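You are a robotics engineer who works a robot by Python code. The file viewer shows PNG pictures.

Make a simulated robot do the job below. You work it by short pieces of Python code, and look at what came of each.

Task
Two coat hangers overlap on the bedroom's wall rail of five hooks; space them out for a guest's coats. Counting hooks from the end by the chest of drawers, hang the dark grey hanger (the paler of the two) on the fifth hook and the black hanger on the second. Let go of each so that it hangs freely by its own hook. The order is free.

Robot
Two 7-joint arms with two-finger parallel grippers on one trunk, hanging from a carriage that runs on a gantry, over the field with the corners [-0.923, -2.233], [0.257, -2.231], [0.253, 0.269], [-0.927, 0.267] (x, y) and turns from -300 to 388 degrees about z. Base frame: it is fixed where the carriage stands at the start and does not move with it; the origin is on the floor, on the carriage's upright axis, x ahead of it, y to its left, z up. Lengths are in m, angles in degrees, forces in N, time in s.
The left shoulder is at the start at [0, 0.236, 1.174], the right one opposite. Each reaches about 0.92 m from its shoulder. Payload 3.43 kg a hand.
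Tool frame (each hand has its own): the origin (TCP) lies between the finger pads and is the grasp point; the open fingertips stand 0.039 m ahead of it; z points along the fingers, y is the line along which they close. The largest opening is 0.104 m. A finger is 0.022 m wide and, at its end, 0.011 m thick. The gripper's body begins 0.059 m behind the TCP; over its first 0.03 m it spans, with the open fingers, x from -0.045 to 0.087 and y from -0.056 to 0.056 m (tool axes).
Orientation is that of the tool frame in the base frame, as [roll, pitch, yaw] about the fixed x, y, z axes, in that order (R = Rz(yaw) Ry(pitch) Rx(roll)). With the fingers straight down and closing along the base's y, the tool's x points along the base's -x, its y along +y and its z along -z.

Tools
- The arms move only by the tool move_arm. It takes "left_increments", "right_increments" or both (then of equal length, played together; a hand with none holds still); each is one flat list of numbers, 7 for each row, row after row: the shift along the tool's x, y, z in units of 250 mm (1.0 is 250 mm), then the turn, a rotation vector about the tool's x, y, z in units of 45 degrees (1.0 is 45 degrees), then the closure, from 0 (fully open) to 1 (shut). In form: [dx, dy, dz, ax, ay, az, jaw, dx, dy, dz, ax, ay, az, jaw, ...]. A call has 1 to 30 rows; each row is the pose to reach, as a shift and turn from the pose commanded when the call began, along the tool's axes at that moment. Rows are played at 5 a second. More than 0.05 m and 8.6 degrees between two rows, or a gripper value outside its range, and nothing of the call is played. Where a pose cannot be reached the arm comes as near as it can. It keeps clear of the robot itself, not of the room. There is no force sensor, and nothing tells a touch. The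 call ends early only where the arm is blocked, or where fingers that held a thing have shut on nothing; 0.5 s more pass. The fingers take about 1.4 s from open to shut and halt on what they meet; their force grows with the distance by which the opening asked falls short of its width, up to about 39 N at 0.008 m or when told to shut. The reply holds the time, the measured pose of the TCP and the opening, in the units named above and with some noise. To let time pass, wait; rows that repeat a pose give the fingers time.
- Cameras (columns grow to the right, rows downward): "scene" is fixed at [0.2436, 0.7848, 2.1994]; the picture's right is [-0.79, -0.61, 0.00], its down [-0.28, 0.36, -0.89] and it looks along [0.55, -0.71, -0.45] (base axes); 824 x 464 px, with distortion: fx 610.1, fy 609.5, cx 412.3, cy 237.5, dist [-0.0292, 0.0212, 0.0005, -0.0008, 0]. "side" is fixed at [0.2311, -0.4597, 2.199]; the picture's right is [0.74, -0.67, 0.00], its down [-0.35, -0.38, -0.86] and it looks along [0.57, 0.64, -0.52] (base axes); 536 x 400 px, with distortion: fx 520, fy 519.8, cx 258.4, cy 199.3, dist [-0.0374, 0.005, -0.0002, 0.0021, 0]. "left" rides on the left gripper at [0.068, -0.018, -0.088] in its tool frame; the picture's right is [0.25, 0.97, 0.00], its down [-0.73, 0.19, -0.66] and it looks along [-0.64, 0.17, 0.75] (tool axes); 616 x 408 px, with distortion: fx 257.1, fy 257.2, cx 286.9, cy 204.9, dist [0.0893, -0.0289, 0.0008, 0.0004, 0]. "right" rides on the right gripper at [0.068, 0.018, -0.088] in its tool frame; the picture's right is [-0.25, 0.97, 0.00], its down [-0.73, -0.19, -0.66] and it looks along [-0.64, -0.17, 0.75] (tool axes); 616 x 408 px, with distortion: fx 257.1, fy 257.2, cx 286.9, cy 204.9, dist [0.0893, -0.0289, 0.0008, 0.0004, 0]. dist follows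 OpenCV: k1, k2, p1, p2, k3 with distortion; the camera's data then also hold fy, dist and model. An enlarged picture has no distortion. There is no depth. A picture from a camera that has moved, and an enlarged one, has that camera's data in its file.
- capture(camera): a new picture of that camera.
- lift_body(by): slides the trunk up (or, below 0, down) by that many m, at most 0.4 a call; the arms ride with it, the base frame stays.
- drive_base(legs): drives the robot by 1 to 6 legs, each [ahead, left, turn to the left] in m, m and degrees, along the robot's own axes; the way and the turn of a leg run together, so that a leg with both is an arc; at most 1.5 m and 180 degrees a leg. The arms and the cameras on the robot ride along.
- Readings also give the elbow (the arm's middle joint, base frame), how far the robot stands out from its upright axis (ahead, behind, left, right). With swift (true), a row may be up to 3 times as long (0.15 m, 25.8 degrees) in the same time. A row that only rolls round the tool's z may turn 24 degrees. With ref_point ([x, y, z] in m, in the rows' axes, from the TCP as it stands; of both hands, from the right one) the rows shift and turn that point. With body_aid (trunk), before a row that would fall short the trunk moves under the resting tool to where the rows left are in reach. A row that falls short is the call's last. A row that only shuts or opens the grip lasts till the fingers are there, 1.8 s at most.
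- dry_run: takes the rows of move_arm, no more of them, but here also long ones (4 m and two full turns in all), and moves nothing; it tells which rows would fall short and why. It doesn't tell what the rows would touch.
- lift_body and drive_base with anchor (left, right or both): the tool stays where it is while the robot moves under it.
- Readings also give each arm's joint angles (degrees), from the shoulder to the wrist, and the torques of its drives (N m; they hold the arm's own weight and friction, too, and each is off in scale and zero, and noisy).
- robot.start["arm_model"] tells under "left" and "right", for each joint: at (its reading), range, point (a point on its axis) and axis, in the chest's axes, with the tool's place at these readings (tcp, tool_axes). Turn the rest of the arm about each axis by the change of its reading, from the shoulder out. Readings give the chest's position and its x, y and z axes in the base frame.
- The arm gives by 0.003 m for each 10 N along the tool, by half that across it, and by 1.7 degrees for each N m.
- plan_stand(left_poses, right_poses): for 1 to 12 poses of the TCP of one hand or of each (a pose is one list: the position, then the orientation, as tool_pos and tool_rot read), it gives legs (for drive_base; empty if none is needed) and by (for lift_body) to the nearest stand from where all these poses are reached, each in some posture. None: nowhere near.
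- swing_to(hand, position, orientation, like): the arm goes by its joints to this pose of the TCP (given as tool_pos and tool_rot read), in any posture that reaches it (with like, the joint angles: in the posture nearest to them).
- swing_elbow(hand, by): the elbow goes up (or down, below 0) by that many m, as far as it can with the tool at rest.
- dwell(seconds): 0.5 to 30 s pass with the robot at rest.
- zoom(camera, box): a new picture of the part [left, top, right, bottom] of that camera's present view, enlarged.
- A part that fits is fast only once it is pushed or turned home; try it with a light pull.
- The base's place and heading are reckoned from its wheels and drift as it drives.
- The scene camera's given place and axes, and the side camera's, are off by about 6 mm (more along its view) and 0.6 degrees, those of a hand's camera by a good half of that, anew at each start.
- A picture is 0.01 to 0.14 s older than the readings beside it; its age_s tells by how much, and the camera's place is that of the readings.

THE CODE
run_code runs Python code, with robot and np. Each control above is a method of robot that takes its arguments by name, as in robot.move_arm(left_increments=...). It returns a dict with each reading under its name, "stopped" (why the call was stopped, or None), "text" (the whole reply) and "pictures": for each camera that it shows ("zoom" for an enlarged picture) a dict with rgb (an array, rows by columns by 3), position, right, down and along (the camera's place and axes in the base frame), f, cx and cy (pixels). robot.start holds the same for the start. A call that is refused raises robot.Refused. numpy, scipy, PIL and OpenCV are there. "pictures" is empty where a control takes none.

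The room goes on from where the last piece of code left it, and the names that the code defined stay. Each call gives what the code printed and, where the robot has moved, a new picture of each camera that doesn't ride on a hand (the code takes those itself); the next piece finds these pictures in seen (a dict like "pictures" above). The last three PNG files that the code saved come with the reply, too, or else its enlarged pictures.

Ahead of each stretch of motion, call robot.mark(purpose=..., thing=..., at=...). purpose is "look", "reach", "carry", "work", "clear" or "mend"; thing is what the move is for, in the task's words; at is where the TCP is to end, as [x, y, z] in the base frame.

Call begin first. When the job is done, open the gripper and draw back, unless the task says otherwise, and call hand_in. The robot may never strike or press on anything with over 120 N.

Request:
begin()

```text
The code runs in /workdir/runs/start0.
time_s: 0.0
left_tool_pos: [0.5125, 0.257, 0.9998]
left_tool_rot: [180.0, 0.0, 179.9]
left_gripper_width: 0.1039
left_joint angles: [2.5, 2.6, 94.6, 20.8, 105.8, 163.9, 103.3]
left_joint torques: [0.65, 23.99, 10.13, 6.05, 0.08, 0.11, 0.13]
left_elbow: [0.1626, 0.2418, 1.0704]
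right_tool_pos: [0.5426, -0.126, 0.9995]
right_tool_rot: [-179.9, 0.1, -180.0]
right_gripper_width: 0.1037
right_joint angles: [-11.4, 16.6, 78.1, 23.3, 105.8, 163.9, 117.2]
right_joint torques: [1.63, 20.89, 15.99, 13.49, -0.02, -0.18, -0.45]
right_elbow: [0.1968, -0.1977, 1.0692]
trunk travel left (down, up): [-0.348, 0.292]
robot x, y, heading: [0.0005, 0.0008, -0.2]
stands out: [0.605, 0.094, 0.324, 0.319]
chest position: [0.0, 0.0001, 1.1752]
chest axes: [[1.0, 0.0, 0.0], [0.0, 1.0, 0.0], [0.0, 0.0, 1.0]]
at 0 s; pictures: scene, side
```

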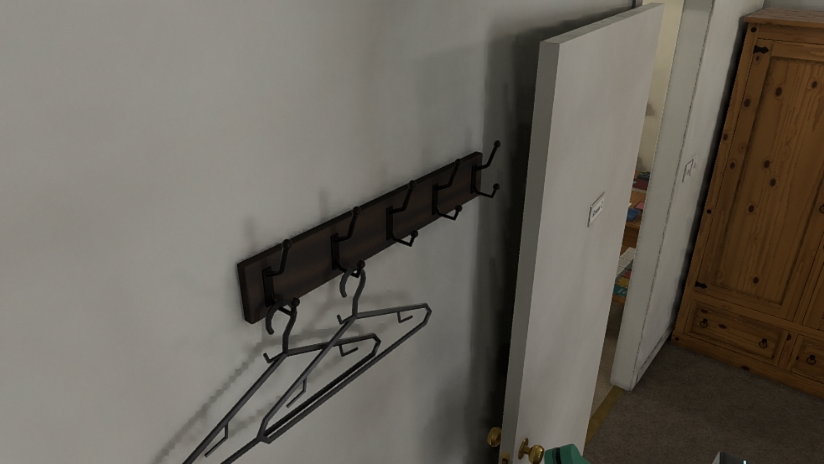

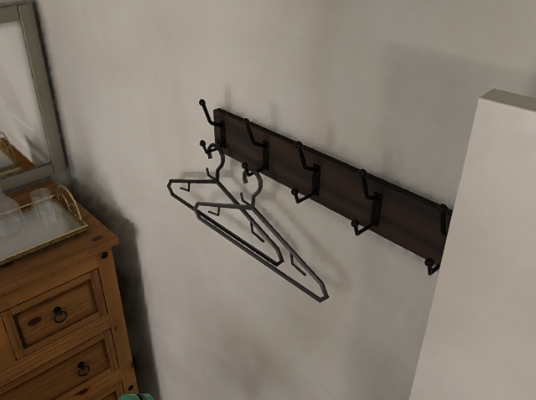

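```python
from PIL import Image
import json
s=robot.start
print({k:v for k,v in s.items() if k not in('pictures','text')})
for k,p in s['pictures'].items(): print(k,{a:b for a,b in p.items() if a!='rgb'})
z1=robot.zoom(camera='scene',box=[170,220,450,464])
z2=robot.zoom(camera='side',box=[150,90,350,310])
for z in (z1,z2):
    p=z['pictures']['zoom'];print(p['rgb'].shape,{a:b for a,b in p.items() if a!='rgb'})
```

```text
{'stopped': None, 'time_s': 0.0, 'left_tool_pos': [0.5125, 0.257, 0.9998], 'left_tool_rot': [180.0, 0.0, 179.9], 'left_gripper_width': 0.1039, 'left_joint angles': [2.5, 2.6, 94.6, 20.8, 105.8, 163.9, 103.3], 'left_joint torques': [0.65, 23.99, 10.13, 6.05, 0.08, 0.11, 0.13], 'left_elbow': [0.1626, 0.2418, 1.0704], 'right_tool_pos': [0.5426, -0.126, 0.9995], 'right_tool_rot': [-179.9, 0.1, -180.0], 'right_gripper_width': 0.1037, 'right_joint angles': [-11.4, 16.6, 78.1, 23.3, 105.8, 163.9, 117.2], 'right_joint torques': [1.63, 20.89, 15.99, 13.49, -0.02, -0.18, -0.45], 'right_elbow': [0.1968, -0.1977, 1.0692], 'trunk travel left (down, up)': [-0.348, 0.292], 'robot x, y, heading': [0.0005, 0.0008, -0.2], 'stands out': [0.605, 0.094, 0.324, 0.319], 'chest position': [0.0, 0.0001, 1.1752], 'chest axes': [[1.0, 0.0, 0.0], [0.0, 1.0, 0.0], [0.0, 0.0, 1.0]], 'arm_model': {'left': {'at': [2.48, 2.63, 94.62, 20.78, 105.82, 163.86, 103.34], 'range': [[-107.0, 107.0], [-66.0, 124.0], [-26.0, 95.0], [2.0, 147.0], [-164.0, 164.0], [-164.0, 164.0], [-172.0, 172.0]], 'point': [[0.0, 0.2359, 0.1028], [0.0, 0.2359, 0.0], [0.0074, 0.2362, -0.1615], [0.1629, 0.243, -0.1039], [0.2868, 0.2483, -0.0803], [0.5127, 0.2581, 0.04], [0.5127, 0.2581, -0.03]], 'axis': [[0.0, 0.0, 1.0], [0.0433, -0.9991, 0.0], [0.0433, -0.9991, 0.0], [0.0433, -0.9991, 0.0], [-0.8818, -0.0382, -0.47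], [-0.8425, 0.1999, 0.5002], [0.0001, 0.0, 1.0]], 'slides': [False, False, False, False, False, False, False], 'tcp': [0.5126, 0.2581, -0.1745], 'tool_axes': [[-1.0, 0.0001, 0.0001], [0.0001, 1.0, 0.0], [-0.0001, 0.0, -1.0]]}, 'right': {'at': [-11.39, 16.64, 78.15, 23.26, 105.83, 163.86, 117.23], 'range': [[-107.0, 107.0], [-66.0, 124.0], [-26.0, 95.0], [2.0, 147.0], [-164.0, 164.0], [-164.0, 164.0], [-172.0, 172.0]], 'point': [[0.0, -0.2359, 0.1028], [0.0, -0.2359, 0.0], [0.0454, -0.2268, -0.1549], [0.2003, -0.1956, -0.104], [0.3218, -0.1711, -0.0804], [0.5434, -0.1264, 0.04], [0.5434, -0.1264, -0.03]], 'axis': [[0.0, 0.0, -1.0], [0.1975, -0.9803, 0.0], [0.1975, -0.9803, 0.0], [0.1975, -0.9803, 0.0], [0.8651, 0.1743, 0.4703], [0.7701, 0.3962, -0.5], [0.0002, 0.0002, -1.0]], 'slides': [False, False, False, False, False, False, False], 'tcp': [0.5434, -0.1264, -0.1745], 'tool_axes': [[-1.0, 0.0001, -0.0002], [0.0001, 1.0, 0.0002], [0.0002, 0.0002, -1.0]]}}}
scene {'position': array([0.2436, 0.7848, 2.1994]), 'right': array([-0.7912, -0.6115,  0.    ]), 'down': array([-0.275 ,  0.3559, -0.8931]), 'along': array([ 0.5462, -0.7067, -0.4498]), 'f': 610.1, 'cx': 412.3, 'cy': 237.5, 'fy': 609.5, 'dist': array([-0.0292,  0.0212,  0.0005, -0.0008,  0.    ]), 'model': 'radial', 'age_s': 0.058}
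right {'position': array([ 0.4769, -0.1085,  1.088 ]), 'right': array([0.2518, 0.9678, 0.    ]), 'down': array([ 0.7301, -0.1901,  0.6564]), 'along': array([ 0.6353, -0.1653, -0.7545]), 'f': 257.1, 'cx': 286.9, 'cy': 204.9, 'fy': 257.2, 'dist': array([ 0.0893, -0.0289,  0.0008,  0.0004,  0.    ]), 'model': 'radial', 'age_s': 0.053}
left {'position': array([0.4434, 0.2408, 1.0881]), 'right': array([-2.531e-01,  9.674e-01, -3.000e-04]), 'down': array([0.7296, 0.1911, 0.6567]), 'along': array([ 0.6353,  0.166 , -0.7542]), 'f': 257.1, 'cx': 286.9, 'cy': 204.9, 'fy': 257.2, 'dist': array([ 0.0893, -0.0289,  0.0008,  0.0004,  0.    ]), 'model': 'radial', 'age_s': 0.025}
side {'position': array([ 0.2311, -0.4597,  2.199 ]), 'right': array([ 0.7422, -0.6702,  0.    ]), 'down': array([-0.3465, -0.3837, -0.856 ]), 'along': array([ 0.5737,  0.6353, -0.517 ]), 'f': 520.0, 'cx': 258.4, 'cy': 199.3, 'fy': 519.8, 'dist': array([-0.0374,  0.005 , -0.0002,  0.0021,  0.    ]), 'model': 'radial', 'age_s': 0.057}
(460, 824, 3) {'position': array([0.2436, 0.7848, 2.1994]), 'right': array([-0.7912, -0.6115,  0.    ]), 'down': array([-0.275 ,  0.3559, -0.8931]), 'along': array([ 0.5462, -0.7067, -0.4498]), 'f': 1142.6, 'cx': 604.5, 'cy': 33.0, 'age_s': 0.058}
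(396, 536, 3) {'position': array([ 0.2311, -0.4597,  2.199 ]), 'right': array([ 0.7422, -0.6702,  0.    ]), 'down': array([-0.3465, -0.3837, -0.856 ]), 'along': array([ 0.5737,  0.6353, -0.517 ]), 'f': 930.7, 'cx': 283.4, 'cy': 196.4, 'age_s': 0.057}
at 0 s; pictures: 002_zoom.png, 003_zoom.png
```

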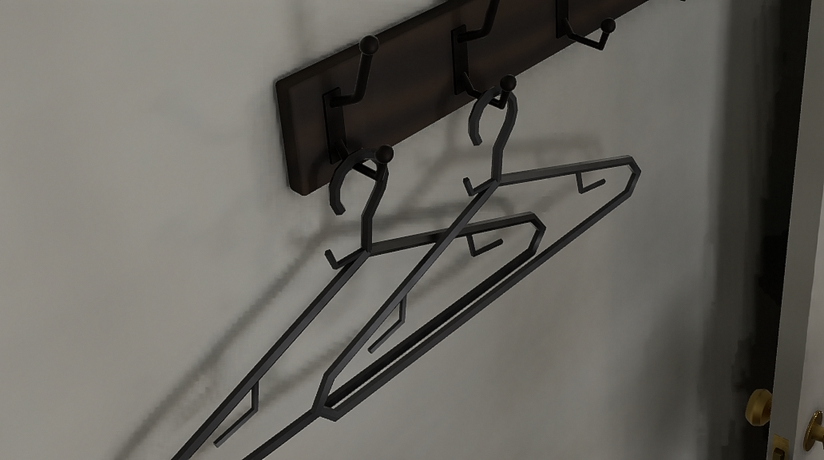

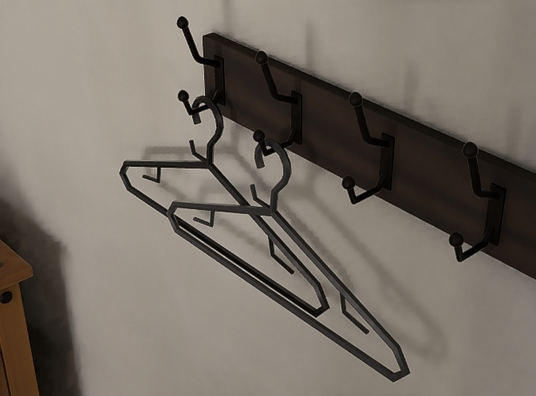

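```python
import cv2
Z={}
def zoom(name,cam,box,gain=1.0,save=True):
    p=robot.zoom(camera=cam,box=box)['pictures']['zoom']; Z[name]=p
    if save: show(p,name,gain)
    return p
def show(p,name,gain=1.0,scale=1):
    im=(255*(p['rgb']/255.)**(1/gain)).astype(np.uint8)
    if scale!=1: im=cv2.resize(im,None,fx=scale,fy=scale,interpolation=cv2.INTER_CUBIC)
    Image.fromarray(im).save(name+'.png')
zoom('a','scene',[235,220,385,365],1.6)
zoom('b','side',[180,90,300,220],1.6)
im=np.hstack([s['pictures']['left']['rgb'],s['pictures']['right']['rgb']]);Image.fromarray(im).save('hands.png')
for k in 'ab':print({a:b for a,b in Z[k].items() if a in('f','cx','cy')},Z[k]['rgb'].shape)
```

```text
{'f': 1928.7, 'cx': 736.1, 'cy': 55.4} (460, 824, 3)
{'f': 1578.0, 'cx': 324.2, 'cy': 332.6} (396, 536, 3)
at 0 s; pictures: a.png, b.png, hands.png
```

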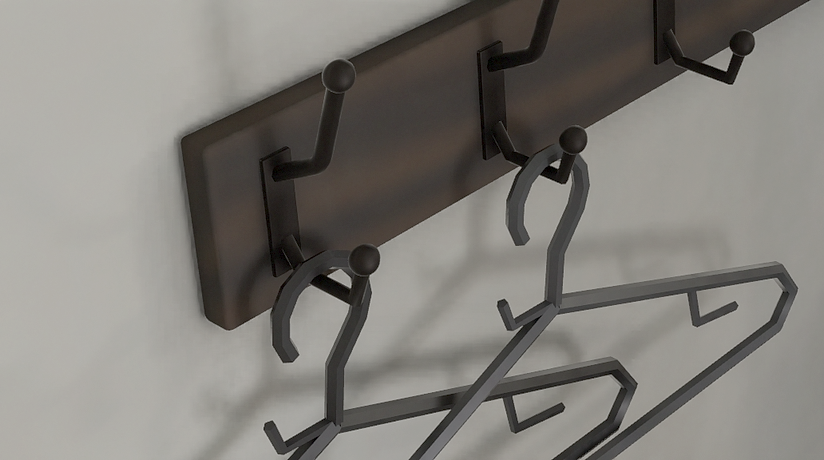

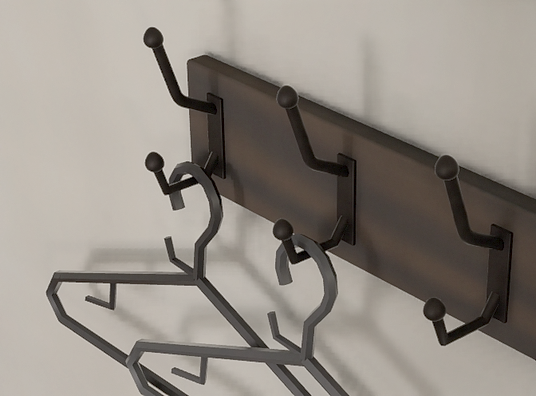

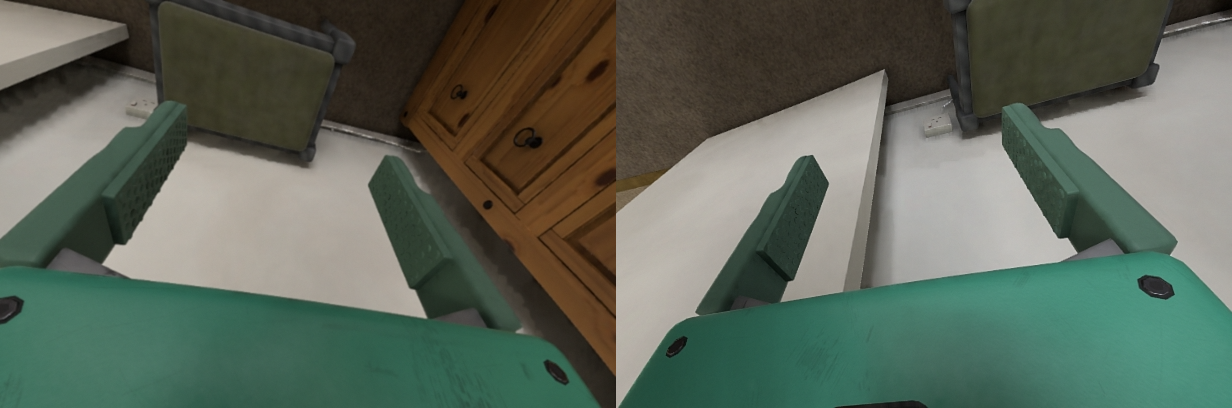

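```python
def ray(p,uv):
    u,v=uv
    if 'dist' in p:
        K=np.array([[p['f'],0,p['cx']],[0,p['fy'],p['cy']],[0,0,1]])
        x,y=cv2.undistortPoints(np.array([[[u,v]]],float),K,np.array(p['dist'],float))[0,0]
    else: x,y=(u-p['cx'])/p['f'],(v-p['cy'])/p['f']
    d=np.array(p['right'])*x+np.array(p['down'])*y+np.array(p['along'])
    return np.array(p['position'],float),d/np.linalg.norm(d)
def proj(p,X):
    X=np.atleast_2d(X)-np.array(p['position'])
    c=np.stack([X@p['right'],X@p['down'],X@p['along']],1)
    if 'dist' in p:
        K=np.array([[p['f'],0,p['cx']],[0,p['fy'],p['cy']],[0,0,1]])
        return cv2.projectPoints(c,np.zeros(3),np.zeros(3),K,np.array(p['dist'],float))[0][:,0]
    return c[:,:2]/c[:,2:]*p['f']+[p['cx'],p['cy']]
def tri(*obs):
    A=np.zeros((3,3));b=np.zeros(3);rs=[ray(p,uv) for p,uv in obs]
    for o,d in rs:
        M=np.eye(3)-np.outer(d,d);A+=M;b+=M@o
    X=np.linalg.solve(A,b)
    return X,[np.round((np.eye(3)-np.outer(d,d))@(X-o)*1000,1) for o,d in rs]
np.set_printoptions(precision=4,suppress=True)
Z['z1']=z1['pictures']['zoom'];Z['z2']=z2['pictures']['zoom']
for n,a,b in [('top1',(338,76),(153,38)),('low1',(364,260),(154,162)),('low2',(573,140),(283,230)),('low3',(742,43),(434,309)),('elb3',(731,79),(444,340)),('root3',(668,35),(495,298)),('neck1',(335,424),(200,279)),('neck2',(553,306),(307,358)),('end1',(290,359),(179,208)),('end2',(522,242),(285,283))]:
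    print(n,*tri((Z['a'],a),(Z['b'],b)))
for n,a,b in [('g_rtop',(633,160),(397,345)),('g_rbot',(629,191),(393,378)),('g_ltop',(328,377),(175,204)),('g_lbot',(335,417),(178,231)),('b_rtop',(533,215),(318,285)),('b_rbot',(533,247),(316,314))]:
    print(n,*tri((Z['z1'],a),(Z['z2'],b)))
zoom('c','scene',[380,130,530,260],1.6)
zoom('d','side',[340,150,470,290],1.6)
for k in 'cd':print({a:b for a,b in Z[k].items() if a in('f','cx','cy')},Z[k]['rgb'].shape)
```

```text
top1 [0.7981 0.3317 1.8375] [array([-0.7,  0. , -1. ]), array([ 0.7, -0. ,  1. ])]
low1 [0.7932 0.3321 1.7512] [array([-0.7,  0. , -0.8]), array([ 0.7, -0. ,  0.8])]
low2 [0.793  0.1996 1.751 ] [array([-0.7,  0. , -0.9]), array([ 0.7, -0. ,  0.9])]
low3 [0.7924 0.0689 1.7514] [array([-0.6,  0. , -0.8]), array([ 0.6, -0. ,  0.8])]
elb3 [0.8007 0.068  1.7276] [array([-0.4,  0. , -0.5]), array([ 0.4, -0. ,  0.5])]
root3 [0.8432 0.0679 1.7399] [array([-0.9,  0. , -1.2]), array([ 0.9, -0. ,  1.2])]
neck1 [0.8264 0.3315 1.6489] [array([-0.5,  0. , -0.6]), array([ 0.5, -0. ,  0.6])]
neck2 [0.8119 0.1998 1.6494] [array([-0.4,  0. , -0.4]), array([ 0.4, -0. ,  0.4])]
end1 [0.8261 0.3522 1.6976] [array([-0.2,  0. , -0.3]), array([ 0.2, -0. ,  0.3])]
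end2 [0.8109 0.2199 1.6978] [array([-0.4,  0. , -0.4]), array([ 0.4, -0. ,  0.4])]
g_rtop [0.809  0.0085 1.576 ] [array([ 1.3, -0. ,  1.2]), array([-1.3,  0. , -1.2])]
g_rbot [0.8103 0.0089 1.5347] [array([-1.6,  0. , -1.4]), array([ 1.6, -0. ,  1.4])]
g_ltop [0.8129 0.3914 1.5722] [array([-1.2,  0. , -1.1]), array([ 1.2, -0. ,  1.1])]
g_lbot [0.8134 0.3902 1.5304] [array([-0.8,  0. , -0.7]), array([ 0.8, -0. ,  0.7])]
b_rtop [0.8252 0.1396 1.5745] [array([-0.5,  0. , -0.5]), array([ 0.5, -0. ,  0.5])]
b_rbot [0.8248 0.1396 1.5359] [array([-2.2,  0. , -2. ]), array([ 2.2, -0. ,  2. ])]
{'f': 2151.2, 'cx': 260.9, 'cy': 380.4} (460, 824, 3)
{'f': 1461.3, 'cx': -145.4, 'cy': 139.1} (396, 536, 3)
at 0 s; pictures: c.png, d.png
```

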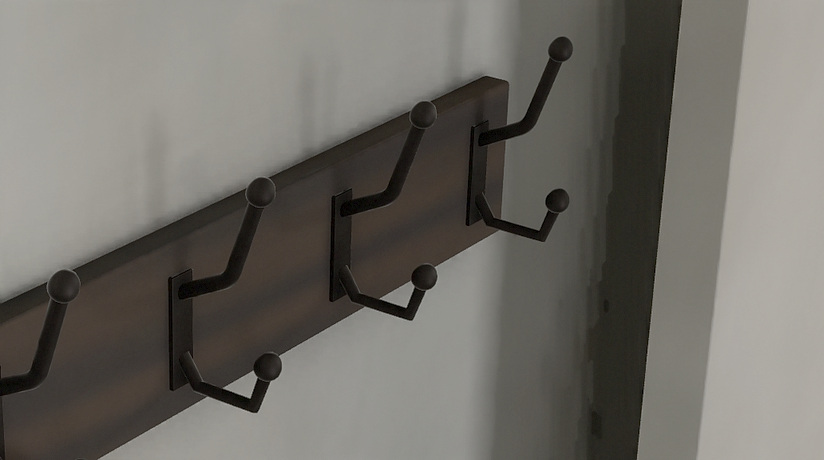

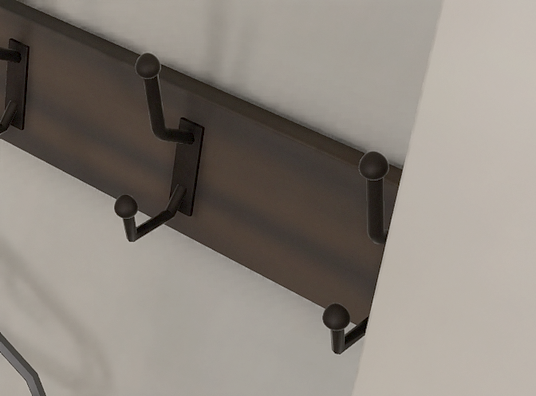

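```python
for n,a,b in [('top4',(423,115),(148,67)),('low4',(424,277),(126,207)),('top5',(560,49),(374,166)),('low5',(557,201),(336,317)),('elb4',(410,316),(131,237)),('elb5',(542,237),(338,349)),('kn4',(356,297),(171,211)),('root4',(344,270),(180,188)),('toproot4',(346,209),(190,139)),('topknee4',(389,197),(160,133))]:
    print(n,*tri((Z['c'],a),(Z['d'],b)))
zoom('e','scene',[490,0,690,120],1.0)
zoom('f','side',[440,60,536,140],1.0)
zoom('g','scene',[450,360,630,464],1.0)
for k in 'efg':print({a:b for a,b in Z[k].items() if a in('f','cx','cy')},Z[k]['rgb'].shape)
```

```text
top4 [ 0.7968 -0.0628  1.8372] [array([-0.6,  0. , -0.9]), array([ 0.6, -0. ,  0.9])]
low4 [ 0.7923 -0.0623  1.751 ] [array([-0.7,  0. , -0.8]), array([ 0.7, -0. ,  0.8])]
top5 [ 0.7967 -0.1945  1.8375] [array([-0.5,  0. , -0.7]), array([ 0.5, -0. ,  0.7])]
low5 [ 0.7921 -0.1941  1.751 ] [array([-0.5,  0. , -0.7]), array([ 0.5, -0. ,  0.7])]
elb4 [ 0.8002 -0.0624  1.727 ] [array([-0.5,  0. , -0.6]), array([ 0.5, -0. ,  0.6])]
elb5 [ 0.8004 -0.1948  1.7268] [array([-0.7,  0. , -0.8]), array([ 0.7, -0. ,  0.8])]
kn4 [ 0.8352 -0.0629  1.7284] [array([-0.1,  0. , -0.2]), array([ 0.1, -0. ,  0.2])]
root4 [ 0.8425 -0.0623  1.7415] [array([-0.6,  0. , -0.7]), array([ 0.6, -0. ,  0.7])]
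toproot4 [ 0.8431 -0.0641  1.7752] [array([-0.6,  0. , -0.9]), array([ 0.6, -0. ,  0.9])]
topknee4 [ 0.8155 -0.0625  1.7893] [array([-0.5,  0. , -0.8]), array([ 0.5, -0. ,  0.8])]
{'f': 2296.2, 'cx': -262.3, 'cy': 903.3} (460, 824, 3)
{'f': 2531.6, 'cx': -837.4, 'cy': 685.3} (396, 536, 3)
{'f': 2662.4, 'cx': -148.9, 'cy': -535.5} (460, 824, 3)
at 0 s; pictures: e.png, f.png, g.png
```

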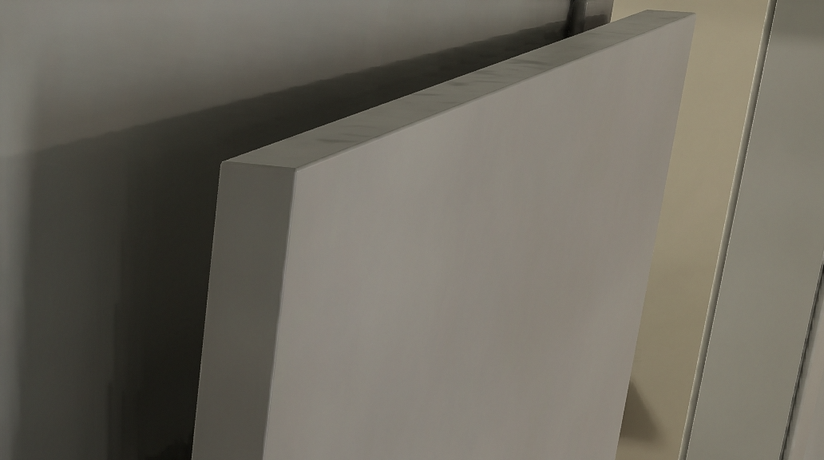

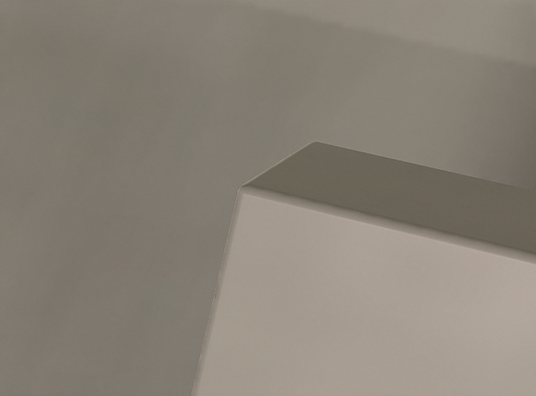

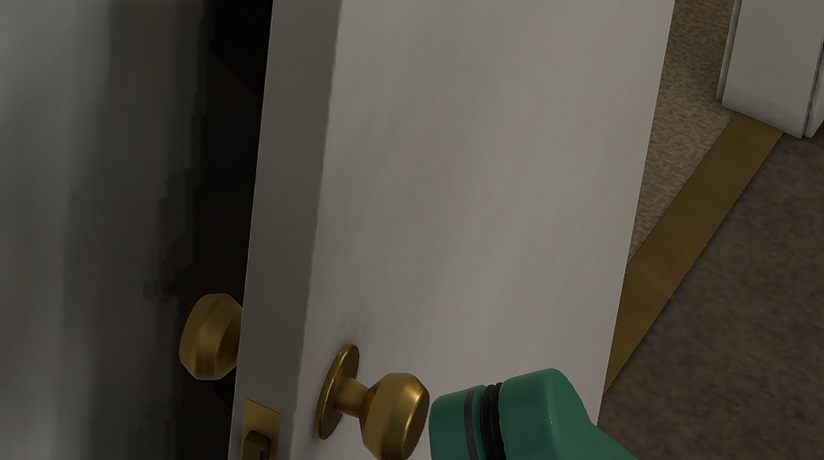

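```python
def onplane(p,uv,ax,val):
    o,d=ray(p,uv);return o+d*(val-o[ax])/d[ax]
D1,r=tri((Z['e'],(296,169)),(Z['f'],(241,187)));print(D1,r)
D2,r=tri((Z['e'],(221,162)),(Z['f'],(314,142)));print(D2,r)
print('hinge',onplane(Z['e'],(696,13),2,D1[2]),onplane(Z['e'],(646,10),2,D1[2]))
print('knob',onplane(Z['g'],(337,392),1,D1[1]-0.06))
print('board',onplane(Z['a'],(182,140),1,0.38), tri((Z['a'],(182,138)),(Z['b'],(204,55))),tri((Z['a'],(207,146)),(Z['b'],(189,61))))
zoom('h','side',[160,160,260,240],1.5)
zoom('i','side',[240,210,340,310],1.5)
zoom('j','scene',[240,290,440,450],1.5)
for k in 'hij':print({a:b for a,b in Z[k].items() if a in('f','cx','cy')},Z[k]['rgb'].shape)
```

```text
[ 0.7132 -0.2458  2.0243] [array([-0.2,  0. , -0.5]), array([ 0.2, -0. ,  0.5])]
[ 0.7498 -0.2425  2.0242] [array([-0.2,  0. , -0.6]), array([ 0.2, -0. ,  0.6])]
hinge [ 0.7894 -1.076   2.0243] [ 0.8257 -1.0753  2.0243]
knob [ 0.7242 -0.3058  1.0042]
board [0.8416 0.38   1.8154] (array([0.8639, 0.3642, 1.8   ]), [array([-0.9,  0. , -1.4]), array([ 0.9, -0. ,  1.4])]) (array([0.8495, 0.3624, 1.8001]), [array([-1. ,  0. , -1.6]), array([ 1. , -0. ,  1.6])])
{'f': 2566.1, 'cx': 507.3, 'cy': 194.2} (396, 536, 3)
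{'f': 2050.7, 'cx': 143.2, 'cy': -42.1} (396, 536, 3)
{'f': 1742.5, 'cx': 619.2, 'cy': -150.1} (460, 824, 3)
at 0 s; pictures: h.png, i.png, j.png
```

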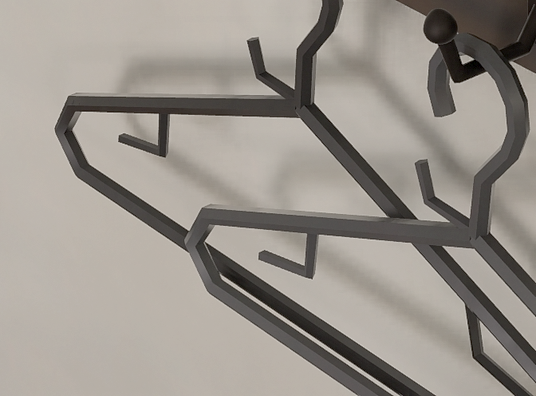

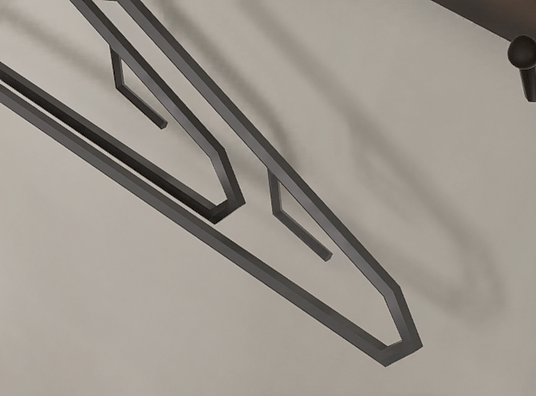

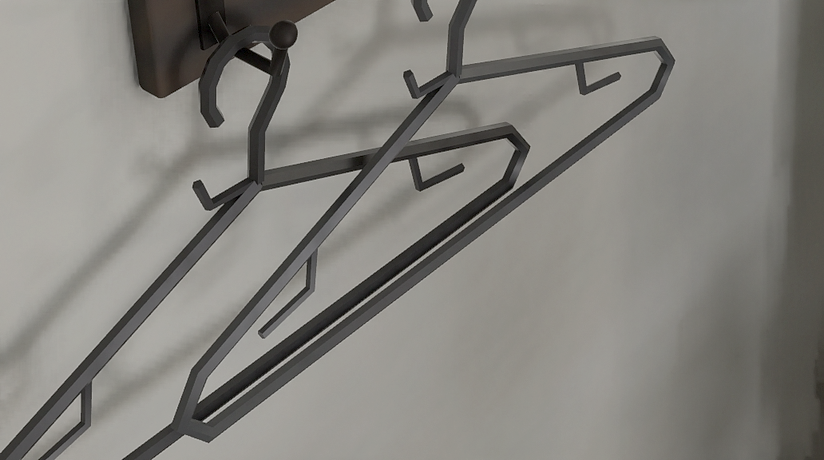

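```python
def rect(p,x,y0,y1,z0,z1,res=0.0005,gain=1.6,grid=0.02):
    ys=np.arange(y0,y1,-res);zs=np.arange(z1,z0,-res)
    Y,Zz=np.meshgrid(ys,zs);P=np.stack([np.full(Y.size,x),Y.ravel(),Zz.ravel()],1)
    uv=proj(p,P).astype(np.float32).reshape(*Y.shape,2)
    im=cv2.remap(p['rgb'],uv[...,0],uv[...,1],cv2.INTER_CUBIC)
    im=(255*(im/255.)**(1/gain)).astype(np.uint8);ov=im.copy()
    for y in np.arange(np.ceil(y1/grid)*grid,y0,grid):
        c=int(round((y0-y)/res));cv2.line(ov,(c,0),(c,im.shape[0]),(0,0,255),1);cv2.putText(im,'%.2f'%y,(c+1,10),0,0.35,(255,0,0))
    for z in np.arange(np.ceil(z0/grid)*grid,z1,grid):
        r=int(round((z1-z)/res));cv2.line(ov,(0,r),(im.shape[1],r),(0,0,255),1);cv2.putText(im,'%.2f'%z,(0,r-1),0,0.35,(255,0,0))
    return cv2.addWeighted(im,0.8,ov,0.2,0)
zoom('k','scene',[240,255,440,450],save=False)
Image.fromarray(rect(Z['k'],0.8115,0.44,-0.02,1.51,1.77,0.0004)).save('r1.png')
zoom('l','side',[160,135,335,310],save=False)
Image.fromarray(rect(Z['l'],0.8262,0.56,0.10,1.51,1.77,0.0004)).save('r2.png')
zoom('m','scene',[300,255,420,335],1.6)
for cam in 'kl':
  for nm,x,yc in (('hook1',0.8262,0.3317),('hook2',0.8115,0.1998)):
    out=[]
    for (a,b) in (((0.08,1.618),(0.17,1.582)),((-0.09,1.614),(-0.17,1.582)),((0,1.655),(0,1.675))):
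        P=np.array([[x,yc+a[0]+(b[0]-a[0])*t,a[1]+(b[1]-a[1])*t] for t in np.linspace(0,1,30)])
        uv=np.round(proj(Z[cam],P)).astype(int);uv=uv[uv[:,1]<Z[cam]['rgb'].shape[0]]
        out.append(np.median(Z[cam]['rgb'][uv[:,1],uv[:,0]],0))
    print(cam,nm,out)
```

```text
k hook1 [array([54., 53., 54.]), array([33.5, 31.5, 29.5]), array([19., 18., 17.])]
k hook2 [array([73.5, 73. , 75. ]), array([43., 41., 39.]), array([29.5, 28. , 28. ])]
l hook1 [array([38.5, 35. , 32.5]), array([22. , 20.5, 18.5]), array([18. , 15.5, 13.5])]
l hook2 [array([49. , 46.5, 44. ]), array([30.5, 29.5, 26. ]), array([35., 32., 30.])]
at 0 s; pictures: r1.png, r2.png, m.png
```

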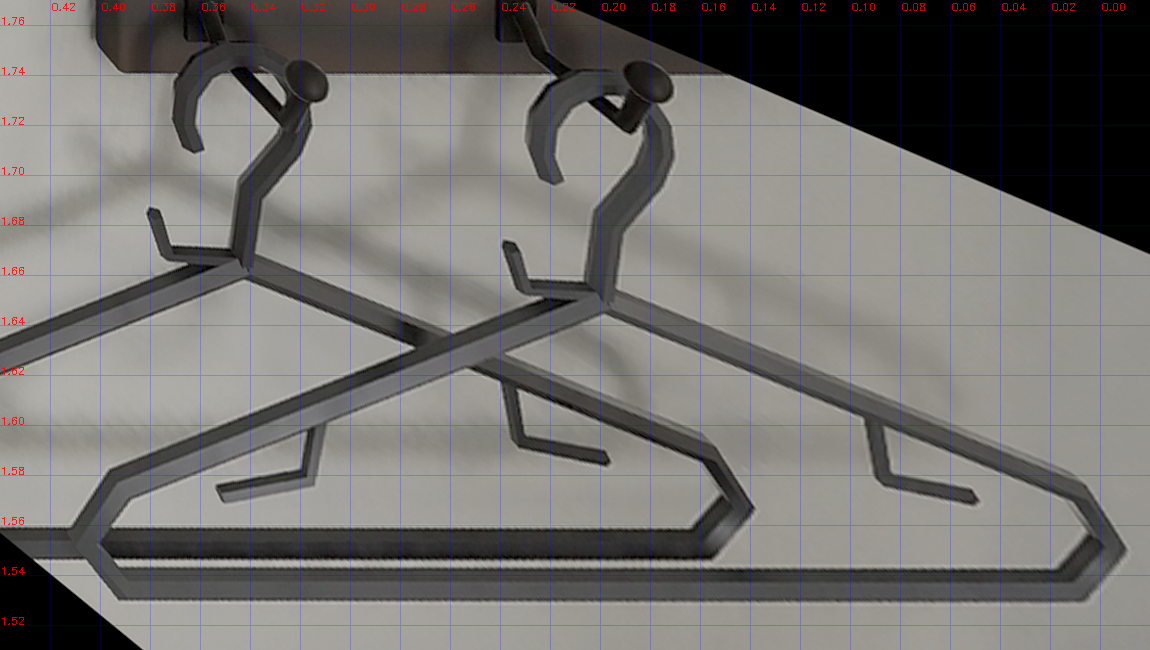

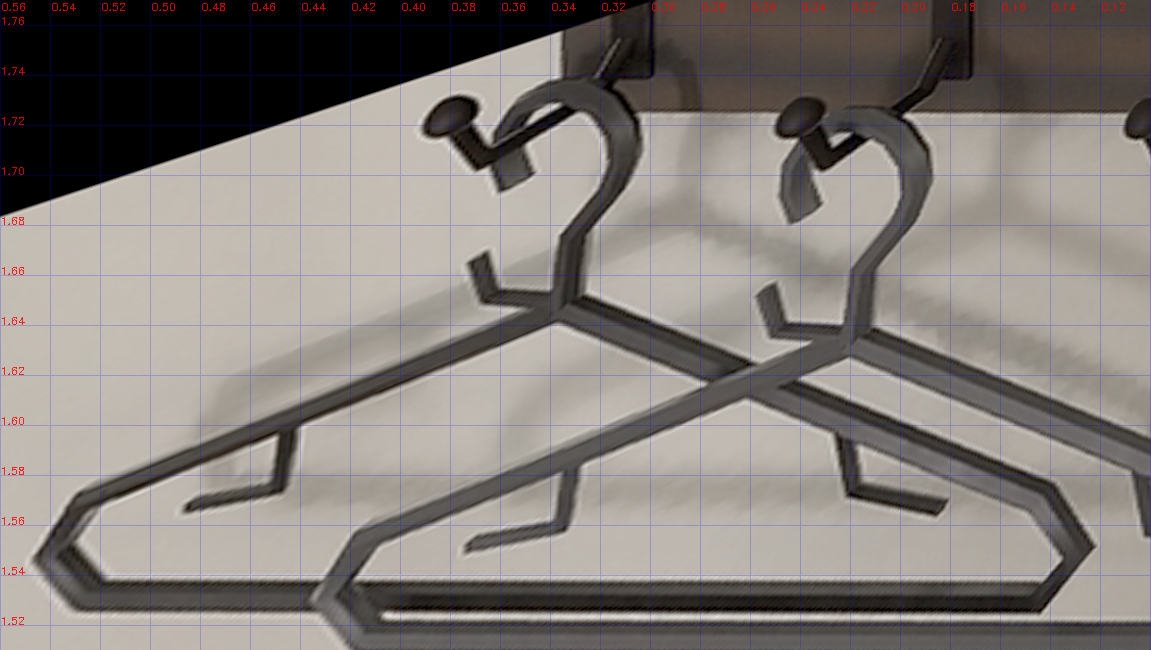

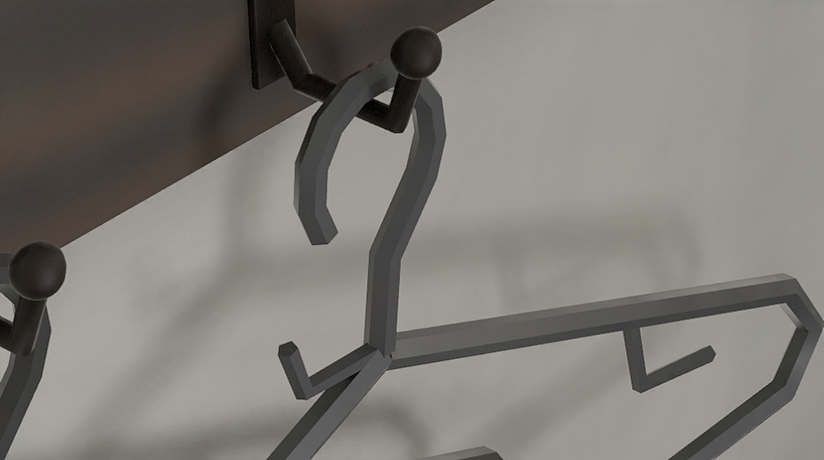

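```python
from scipy.spatial.transform import Rotation as Rot, Slerp
from scipy.optimize import least_squares
AM=s['arm_model']['left']
def fk(q):
    R=np.eye(3);t=np.zeros(3);pts=[]
    for i in range(7):
        p=np.array(AM['point'][i]);a=np.array(AM['axis'][i]);a/=np.linalg.norm(a)
        pts.append(R@p+t)
        Ri=Rot.from_rotvec(a*np.radians(q[i]-AM['at'][i])).as_matrix()
        t=R@(p-Ri@p)+t;R=R@Ri
    return R@np.array(AM['tcp'])+t,R@np.array(AM['tool_axes']).T,np.array(pts)
lo,hi=np.array(AM['range']).T
def ik(p,R,q0):
    def f(q):
        a,b,_=fk(q);return np.r_[(a-p)*1000,Rot.from_matrix(b@R.T).as_rotvec()*300,(q-q0)*0.02]
    r=least_squares(f,np.clip(q0,lo+1e-3,hi-1e-3),bounds=(lo,hi));return r.x,np.linalg.norm(r.fun[:6])
al=np.radians(21.6);U=np.array([0,np.cos(al),-np.sin(al)]);N=np.array([0,np.sin(al),np.cos(al)]);ph=np.radians(30)
zt=np.cos(ph)*np.array([1,0,0])+np.sin(ph)*N
RG=np.stack([U,np.cross(zt,U),zt],1);print(RG,Rot.from_matrix(RG).as_euler('xyz',degrees=True))
def gpt(x,yc,g=0.088): return np.array([x,yc+g,1.650-g*np.tan(al)])
DEP=0.025
G1=gpt(0.812,0.1998)-DEP*zt
def Rz(a): return Rot.from_euler('z',a,degrees=True).as_matrix()
for ahead,lift in ((0.12,0.15),(0.12,0.22),(0.12,0.29)):
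    ch=np.array([ahead,0,1.175+lift]);q=np.array(AM['at']);p0,R0,_=fk(q);p0=p0+ch
    print('---',ahead,lift)
    for nm,p1,R1 in [('pre',G1-0.08*zt,RG),('g',G1,RG),('out',G1+[-0.05,0,0.037],RG),('5out',G1+[-0.045,-0.394,0.037],Rz(7)@RG),('5in',G1+[0.003,-0.394,0.037],RG),('5back',G1+[0.003,-0.394,0]-0.06*zt,RG),('bpre',G1+[0.014,0.132,0]-0.06*zt,RG),('b',G1+[0.014,0.132,0],RG)]:
        sl=Slerp([0,1],Rot.from_matrix([R0,R1]));em=0
        for t in np.linspace(0,1,15)[1:]:
            q,e=ik(p0+(p1-p0)*t-ch,sl(t).as_matrix(),q);em=max(em,e)
        p0,R0=p1,R1;print(nm,p1,np.round(q),round(em,2))
e=list(Rot.from_matrix(RG).as_euler('xyz',degrees=True))
print(robot.plan_stand(left_poses=[[float(v) for v in list(G1+d)+e] for d in ([0,0,0],[0,-0.394,0.037],[0.014,0.132,0.03])])['text'])
```

```text
[[ 0.     -0.5     0.866 ]
 [ 0.9298  0.3188  0.1841]
 [-0.3681  0.8052  0.4649]] [60.  21.6 90. ]
--- 0.12 0.15
pre [0.7211 0.2685 1.5663] [ -1.   5.  74.  68. 148.  36. 119.] 0.0
g [0.7903 0.2832 1.6035] [  1.  26.  67.  51. 150.  31. 121.] 0.0
out [0.7403 0.2832 1.6405] [  1.  22.  74.  55. 152.  39. 114.] 0.0
5out [ 0.7453 -0.1108  1.6405] [-43.  64.  35.  33.  69.  60. 155.] 0.0
5in [ 0.7933 -0.1108  1.6405] [-38.  70.  30.  29.  76.  50. 163.] 0.0
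5back [ 0.7414 -0.1218  1.5756] [-42.  49.  41.  42.  75.  54. 158.] 0.0
bpre [0.7524 0.4042 1.5756] [ 13.   8.  95.  32. 164.  19. 121.] 23.55
b [0.8043 0.4152 1.6035] [ 14.  30.  94.   2. 164.   9. 126.] 23.37
--- 0.12 0.22
pre [0.7211 0.2685 1.5663] [ -1.  -5.  70.  76. 145.  29. 127.] 0.0
g [0.7903 0.2832 1.6035] [  1.  14.  66.  58. 147.  26. 128.] 0.0
out [0.7403 0.2832 1.6405] [  1.   9.  73.  63. 151.  34. 119.] 0.0
5out [ 0.7453 -0.1108  1.6405] [-43.  52.  37.  40.  67.  60. 159.] 0.0
5in [ 0.7933 -0.1108  1.6405] [-38.  57.  34.  36.  74.  50. 166.] 0.0
5back [ 0.7414 -0.1218  1.5756] [-42.  39.  40.  48.  71.  54. 164.] 0.0
bpre [0.7524 0.4042 1.5756] [ 14.  -5.  95.  38. 164.  11. 125.] 20.52
b [0.8043 0.4152 1.6035] [ 14.  16.  95.  11. 164.   4. 129.] 20.32
--- 0.12 0.29
pre [0.7211 0.2685 1.5663] [ -1. -13.  64.  81. 136.  22. 140.] 0.0
g [0.7903 0.2832 1.6035] [  1.   6.  62.  64. 140.  20. 139.] 0.0
out [0.7403 0.2832 1.6405] [  1.  -3.  72.  69. 147.  26. 127.] 0.0
5out [ 0.7453 -0.1108  1.6405] [-43.  43.  37.  46.  64.  61. 163.] 0.0
5in [ 0.7933 -0.1108  1.6405] [-38.  48.  34.  42.  70.  51. 172.] 0.0
5back [ 0.7414 -0.1218  1.5756] [-42.  32.  38.  52.  66.  55. 171.] 0.0
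bpre [0.7524 0.4042 1.5756] [ 14. -16.  95.  41. 164.   2. 131.] 14.61
b [0.8043 0.4152 1.6035] [ 15.   5.  95.  17. 126.  -4. 172.] 14.43
legs: [[0.225, -0.075, 0.0]]
by: 0.1
at 0 s; pictures: scene, side
```

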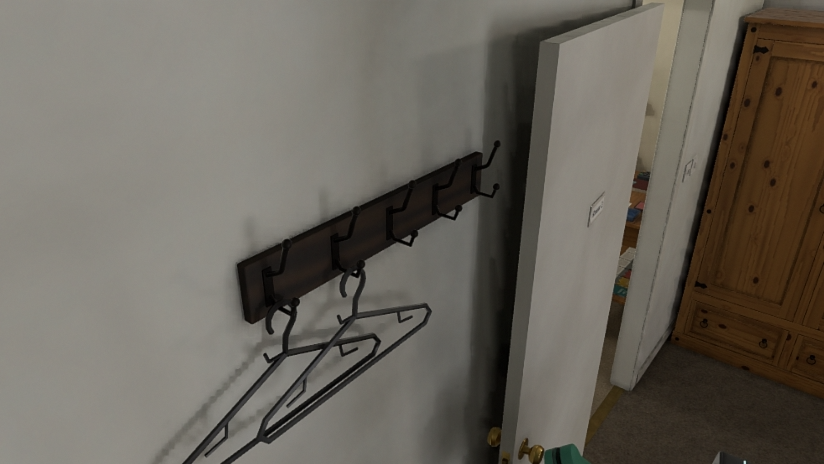

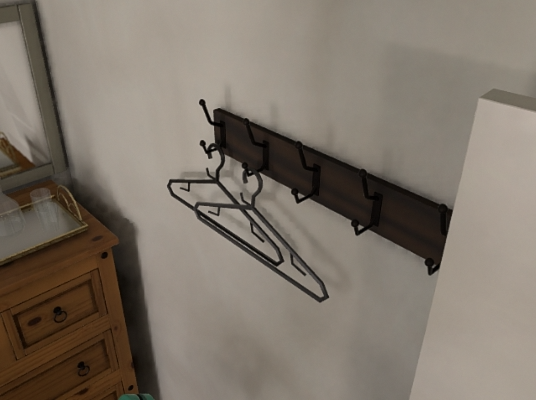

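```python
def Ry(a): return Rot.from_euler('y',a,degrees=True).as_matrix()
for ahead,left,lift,ps1,ps2 in ((0.13,0,0.15,0,15),(0.15,0.01,0.12,0,15),(0.15,0.01,0.12,-4,12),(0.18,0.03,0.10,-4,12)):
    ch=np.array([ahead,left,1.175+lift]);q=np.array(AM['at']);p0,R0,_=fk(q);p0=p0+ch
    Ra=RG@Ry(ps1);Rb=RG@Ry(ps2);za=Ra[:,2];zb=Rb[:,2]
    Ga=gpt(0.812,0.1998)-DEP*za;Gb=gpt(0.8265,0.3317,0.075)-0.022*zb
    print('---',ahead,left,lift,za,zb)
    for nm,p1,R1 in [('pre',Ga-0.08*za,Ra),('g',Ga,Ra),('out',Ga+[-0.05,0,0.037],Ra),('5out',Ga+[-0.055,-0.394,0.037],Rz(7)@Ra),('5in',Ga+[0.003,-0.394,0.037],Ra),('5dn',Ga+[0.003,-0.394,0.0],Ra),('5back',Ga+[0.003,-0.394,0]-0.06*za,Ra),('bpre',Gb-0.06*zb,Rb),('b',Gb,Rb),('b2',Gb+[-0.01,-0.132,0],Rb)]:
        sl=Slerp([0,1],Rot.from_matrix([R0,R1]));em=0
        for t in np.linspace(0,1,15)[1:]:
            q,e=ik(p0+(p1-p0)*t-ch,sl(t).as_matrix(),q);em=max(em,e)
        p0,R0=p1,R1;print(nm,p1,np.round(q),round(em,2))
```

```text
--- 0.13 0 0.15 [0.866  0.1841 0.4649] [0.8365 0.4184 0.3538]
pre [0.7211 0.2685 1.5663] [ -1.   3.  75.  70. 148.  37. 118.] 0.0
g [0.7903 0.2832 1.6035] [  1.  24.  68.  53. 151.  32. 120.] 0.0
out [0.7403 0.2832 1.6405] [  1.  21.  75.  57. 152.  41. 113.] 0.0
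5out [ 0.7353 -0.1108  1.6405] [-44.  60.  39.  35.  70.  61. 152.] 0.0
5in [ 0.7933 -0.1108  1.6405] [-39.  67.  33.  30.  77.  51. 161.] 0.0
5dn [ 0.7933 -0.1108  1.6035] [-39.  60.  35.  34.  76.  51. 163.] 0.0
5back [ 0.7414 -0.1218  1.5756] [-43.  46.  43.  43.  76.  54. 157.] 0.0
bpre [0.7579 0.3724 1.5913] [  6.  22.  69.  58. 137.  47. 125.] 0.0
b [0.8081 0.3975 1.6125] [  8.  37.  61.  46. 139.  42. 128.] 0.0
b2 [0.7981 0.2655 1.6125] [ -7.  35.  61.  50. 118.  50. 134.] 0.0
--- 0.15 0.01 0.12 [0.866  0.1841 0.4649] [0.8365 0.4184 0.3538]
pre [0.7211 0.2685 1.5663] [ -3.   5.  76.  71. 147.  42. 115.] 0.0
g [0.7903 0.2832 1.6035] [ -0.  26.  70.  54. 150.  37. 117.] 0.0
out [0.7403 0.2832 1.6405] [ -0.  24.  76.  56. 151.  46. 110.] 0.0
5out [ 0.7353 -0.1108  1.6405] [-46.  64.  39.  33.  69.  63. 149.] 0.0
5in [ 0.7933 -0.1108  1.6405] [-41.  71.  33.  28.  77.  52. 158.] 0.0
5dn [ 0.7933 -0.1108  1.6035] [-41.  63.  36.  33.  77.  52. 159.] 0.0
5back [ 0.7414 -0.1218  1.5756] [-45.  49.  44.  42.  76.  56. 153.] 0.0
bpre [0.7579 0.3724 1.5913] [  5.  24.  70.  58. 137.  52. 121.] 0.0
b [0.8081 0.3975 1.6125] [  7.  38.  63.  47. 139.  46. 124.] 0.0
b2 [0.7981 0.2655 1.6125] [ -9.  37.  63.  50. 118.  54. 130.] 0.0
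--- 0.15 0.01 0.12 [0.8639 0.1188 0.4894] [0.8471 0.3734 0.3782]
pre [0.7213 0.2753 1.5638] [  1.   5.  75.  73. 159.  39. 109.] 0.0
g [0.7904 0.2848 1.6029] [  2.  25.  68.  55. 160.  34. 110.] 0.0
out [0.7404 0.2848 1.6399] [  2.  23.  74.  59. 160.  43. 105.] 0.0
5out [ 0.7354 -0.1092  1.6399] [-45.  60.  40.  38.  75.  57. 147.] 0.0
5in [ 0.7934 -0.1092  1.6399] [-40.  67.  35.  33.  83.  47. 155.] 0.0
5dn [ 0.7934 -0.1092  1.6029] [-40.  59.  37.  37.  82.  47. 157.] 0.0
5back [ 0.7416 -0.1163  1.5736] [-44.  45.  45.  47.  82.  50. 151.] 0.0
bpre [0.757  0.3761 1.5893] [  7.  23.  69.  61. 143.  49. 118.] 0.0
b [0.8079 0.3985 1.612 ] [  9.  38.  62.  49. 145.  44. 121.] 0.0
b2 [0.7979 0.2665 1.612 ] [ -7.  36.  62.  52. 123.  51. 128.] 0.0
--- 0.18 0.03 0.1 [0.8639 0.1188 0.4894] [0.8471 0.3734 0.3782]
pre [0.7213 0.2753 1.5638] [ -3.   4.  77.  77. 154.  45. 107.] 0.0
g [0.7904 0.2848 1.6029] [ -1.  24.  71.  59. 156.  40. 109.] 0.0
out [0.7404 0.2848 1.6399] [ -1.  23.  77.  61. 156.  49. 104.] 0.0
5out [ 0.7354 -0.1092  1.6399] [-48.  62.  41.  37.  73.  60. 144.] 0.0
5in [ 0.7934 -0.1092  1.6399] [-43.  68.  36.  32.  82.  50. 152.] 0.0
5dn [ 0.7934 -0.1092  1.6029] [-43.  60.  38.  36.  81.  50. 153.] 0.0
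5back [ 0.7416 -0.1163  1.5736] [-47.  47.  46.  46.  80.  53. 147.] 0.0
bpre [0.757  0.3761 1.5893] [  4.  22.  72.  64. 141.  55. 115.] 0.0
b [0.8079 0.3985 1.612 ] [  7.  36.  65.  52. 143.  50. 118.] 0.0
b2 [0.7979 0.2665 1.612 ] [-10.  35.  65.  54. 121.  56. 124.] 0.0
at 0 s; pictures: none, as the robot has not moved
```

```python
Ra=RG.copy();za=Ra[:,2];Ga=gpt(0.812,0.1998)-DEP*za
Rb=RG@Ry(12);zb=Rb[:,2];Gb=gpt(0.8265,0.3317,0.075)-0.022*zb
def L(v): return [float(x) for x in v]
robot.mark(purpose='reach',thing='dark grey hanger',at=L(Ga))
def brief(r):
    for k in('stopped','time_s','left_tool_pos','left_tool_rot','left_gripper_width','left_joint angles','left_joint torques','right_tool_pos','robot x, y, heading','chest position'): print(k,r.get(k))
r=robot.lift_body(by=0.12);print(r['stopped'])
r=robot.drive_base(legs=[[0.15,0.01,0]]);brief(r)
def pose(r): return np.array(r['left_tool_pos']),Rot.from_euler('xyz',r['left_tool_rot'],degrees=True).as_matrix()
def rows(p0,R0,wps):
    out=[]
    for p,R,j in wps:
        out+=L(R0.T@(p-p0)/0.25)+L(Rot.from_matrix(R0.T@R).as_rotvec(degrees=True)/45)+[float(j)]
    return out
CP,CR=pose(r)
wp=[(Ga-0.08*za,Ra),(Ga,Ra),(Ga+[0,0,0.037],Ra),(Ga+[-0.05,0,0.037],Ra),(Ga+[-0.055,-0.394,0.037],Rz(7)@Ra),(Ga+[0.003,-0.394,0.037],Ra),(Ga+[0.003,-0.394,0.0],Ra),(Ga+[0.003,-0.394,0]-0.06*za,Ra),(Gb-0.06*zb,Rb),(Gb,Rb),(Gb+[-0.06,0,0.037],Rb),(Gb+[-0.01,-0.132,0],Rb)]
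print(robot.dry_run(left_increments=rows(CP,CR,[(p,R,0.7) for p,R in wp]))['text'])
```

```text
None
stopped None
time_s 3.7
left_tool_pos [0.6609, 0.2692, 1.1186]
left_tool_rot [180.0, 0.0, -180.0]
left_gripper_width 0.1039
left_joint angles [2.5, 3.6, 95.5, 18.8, 106.4, 163.2, 103.9]
left_joint torques [0.64, 23.97, 9.97, 5.92, 0.07, 0.08, 0.15]
right_tool_pos [0.6916, -0.1156, 1.1207]
robot x, y, heading [0.1488, 0.0115, 0.2]
chest position [0.1466, 0.0113, 1.2908]
every row is in reach
at 4 s; pictures: scene, side
```

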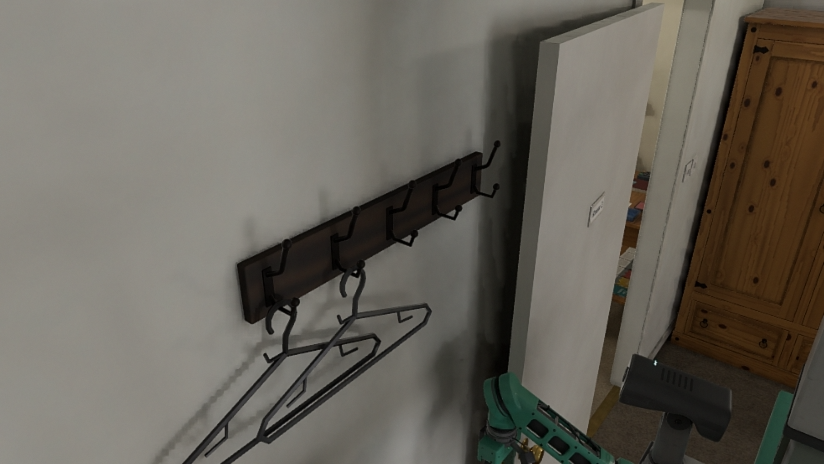

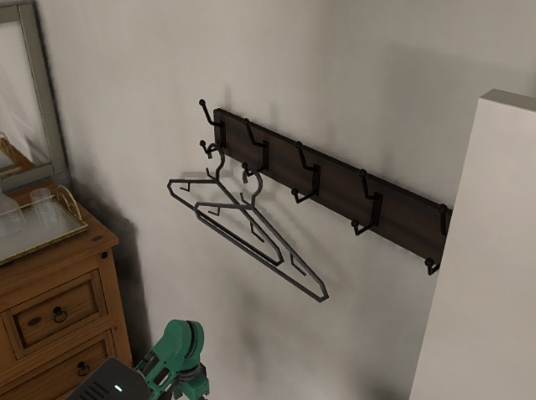

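```python
def jaw(w): return 1-w/0.104
CJ=0.0
def line(p1,R1,j1,n,p0=None,R0=None,j0=None):
    p0=CP if p0 is None else p0;R0=CR if R0 is None else R0;j0=CJ if j0 is None else j0
    sl=Slerp([0,1],Rot.from_matrix([R0,R1]))
    ts=np.clip((1-np.cos(np.pi*np.arange(1,n+1)/n))/2,0,1)
    return [(p0+(p1-p0)*t,sl(t).as_matrix(),j0+(j1-j0)*t) for t in ts]
def play(wps):
    global CP,CR,CJ
    r=robot.move_arm(left_increments=rows(CP,CR,wps))
    CP,CR,CJ=wps[-1]
    p,R=pose(r);brief(r)
    print('err mm',(p-CP)*1000,'deg',Rot.from_matrix(R@CR.T).as_rotvec(degrees=True))
    if r['stopped']: CP,CR=p,R;print(r['text'])
    return r
robot.mark(purpose='reach',thing='dark grey hanger',at=L(Ga))
r=play(line(Ga-0.065*za,Ra,jaw(0.026),26))
c1=robot.capture(camera='left');H1=c1['pictures']['left'];show(H1,'h1',1.3,2)
print(c1.keys())
zoom('n','scene',[200,255,440,464],1.5)
zoom('o','side',[150,135,335,310],1.5)
```

```text
stopped None
time_s 9.5
left_tool_pos [0.7328, 0.273, 1.5738]
left_tool_rot [60.0, 21.6, 89.8]
left_gripper_width 0.0272
left_joint angles [-1.9, 13.9, 69.2, 71.3, 148.5, 43.7, 113.0]
left_joint torques [0.89, 23.94, 8.6, 3.75, 0.0, -0.59, 0.12]
right_tool_pos [0.692, -0.1156, 1.1207]
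robot x, y, heading [0.1493, 0.0115, 0.2]
chest position [0.147, 0.0113, 1.2908]
err mm [-1.2577  1.7656  0.4816] deg [ 0.  -0.  -0.2]
dict_keys(['stopped', 'text', 'taken', 'pictures'])
at 9 s; pictures: scene, side, h1.png, n.png, o.png
```

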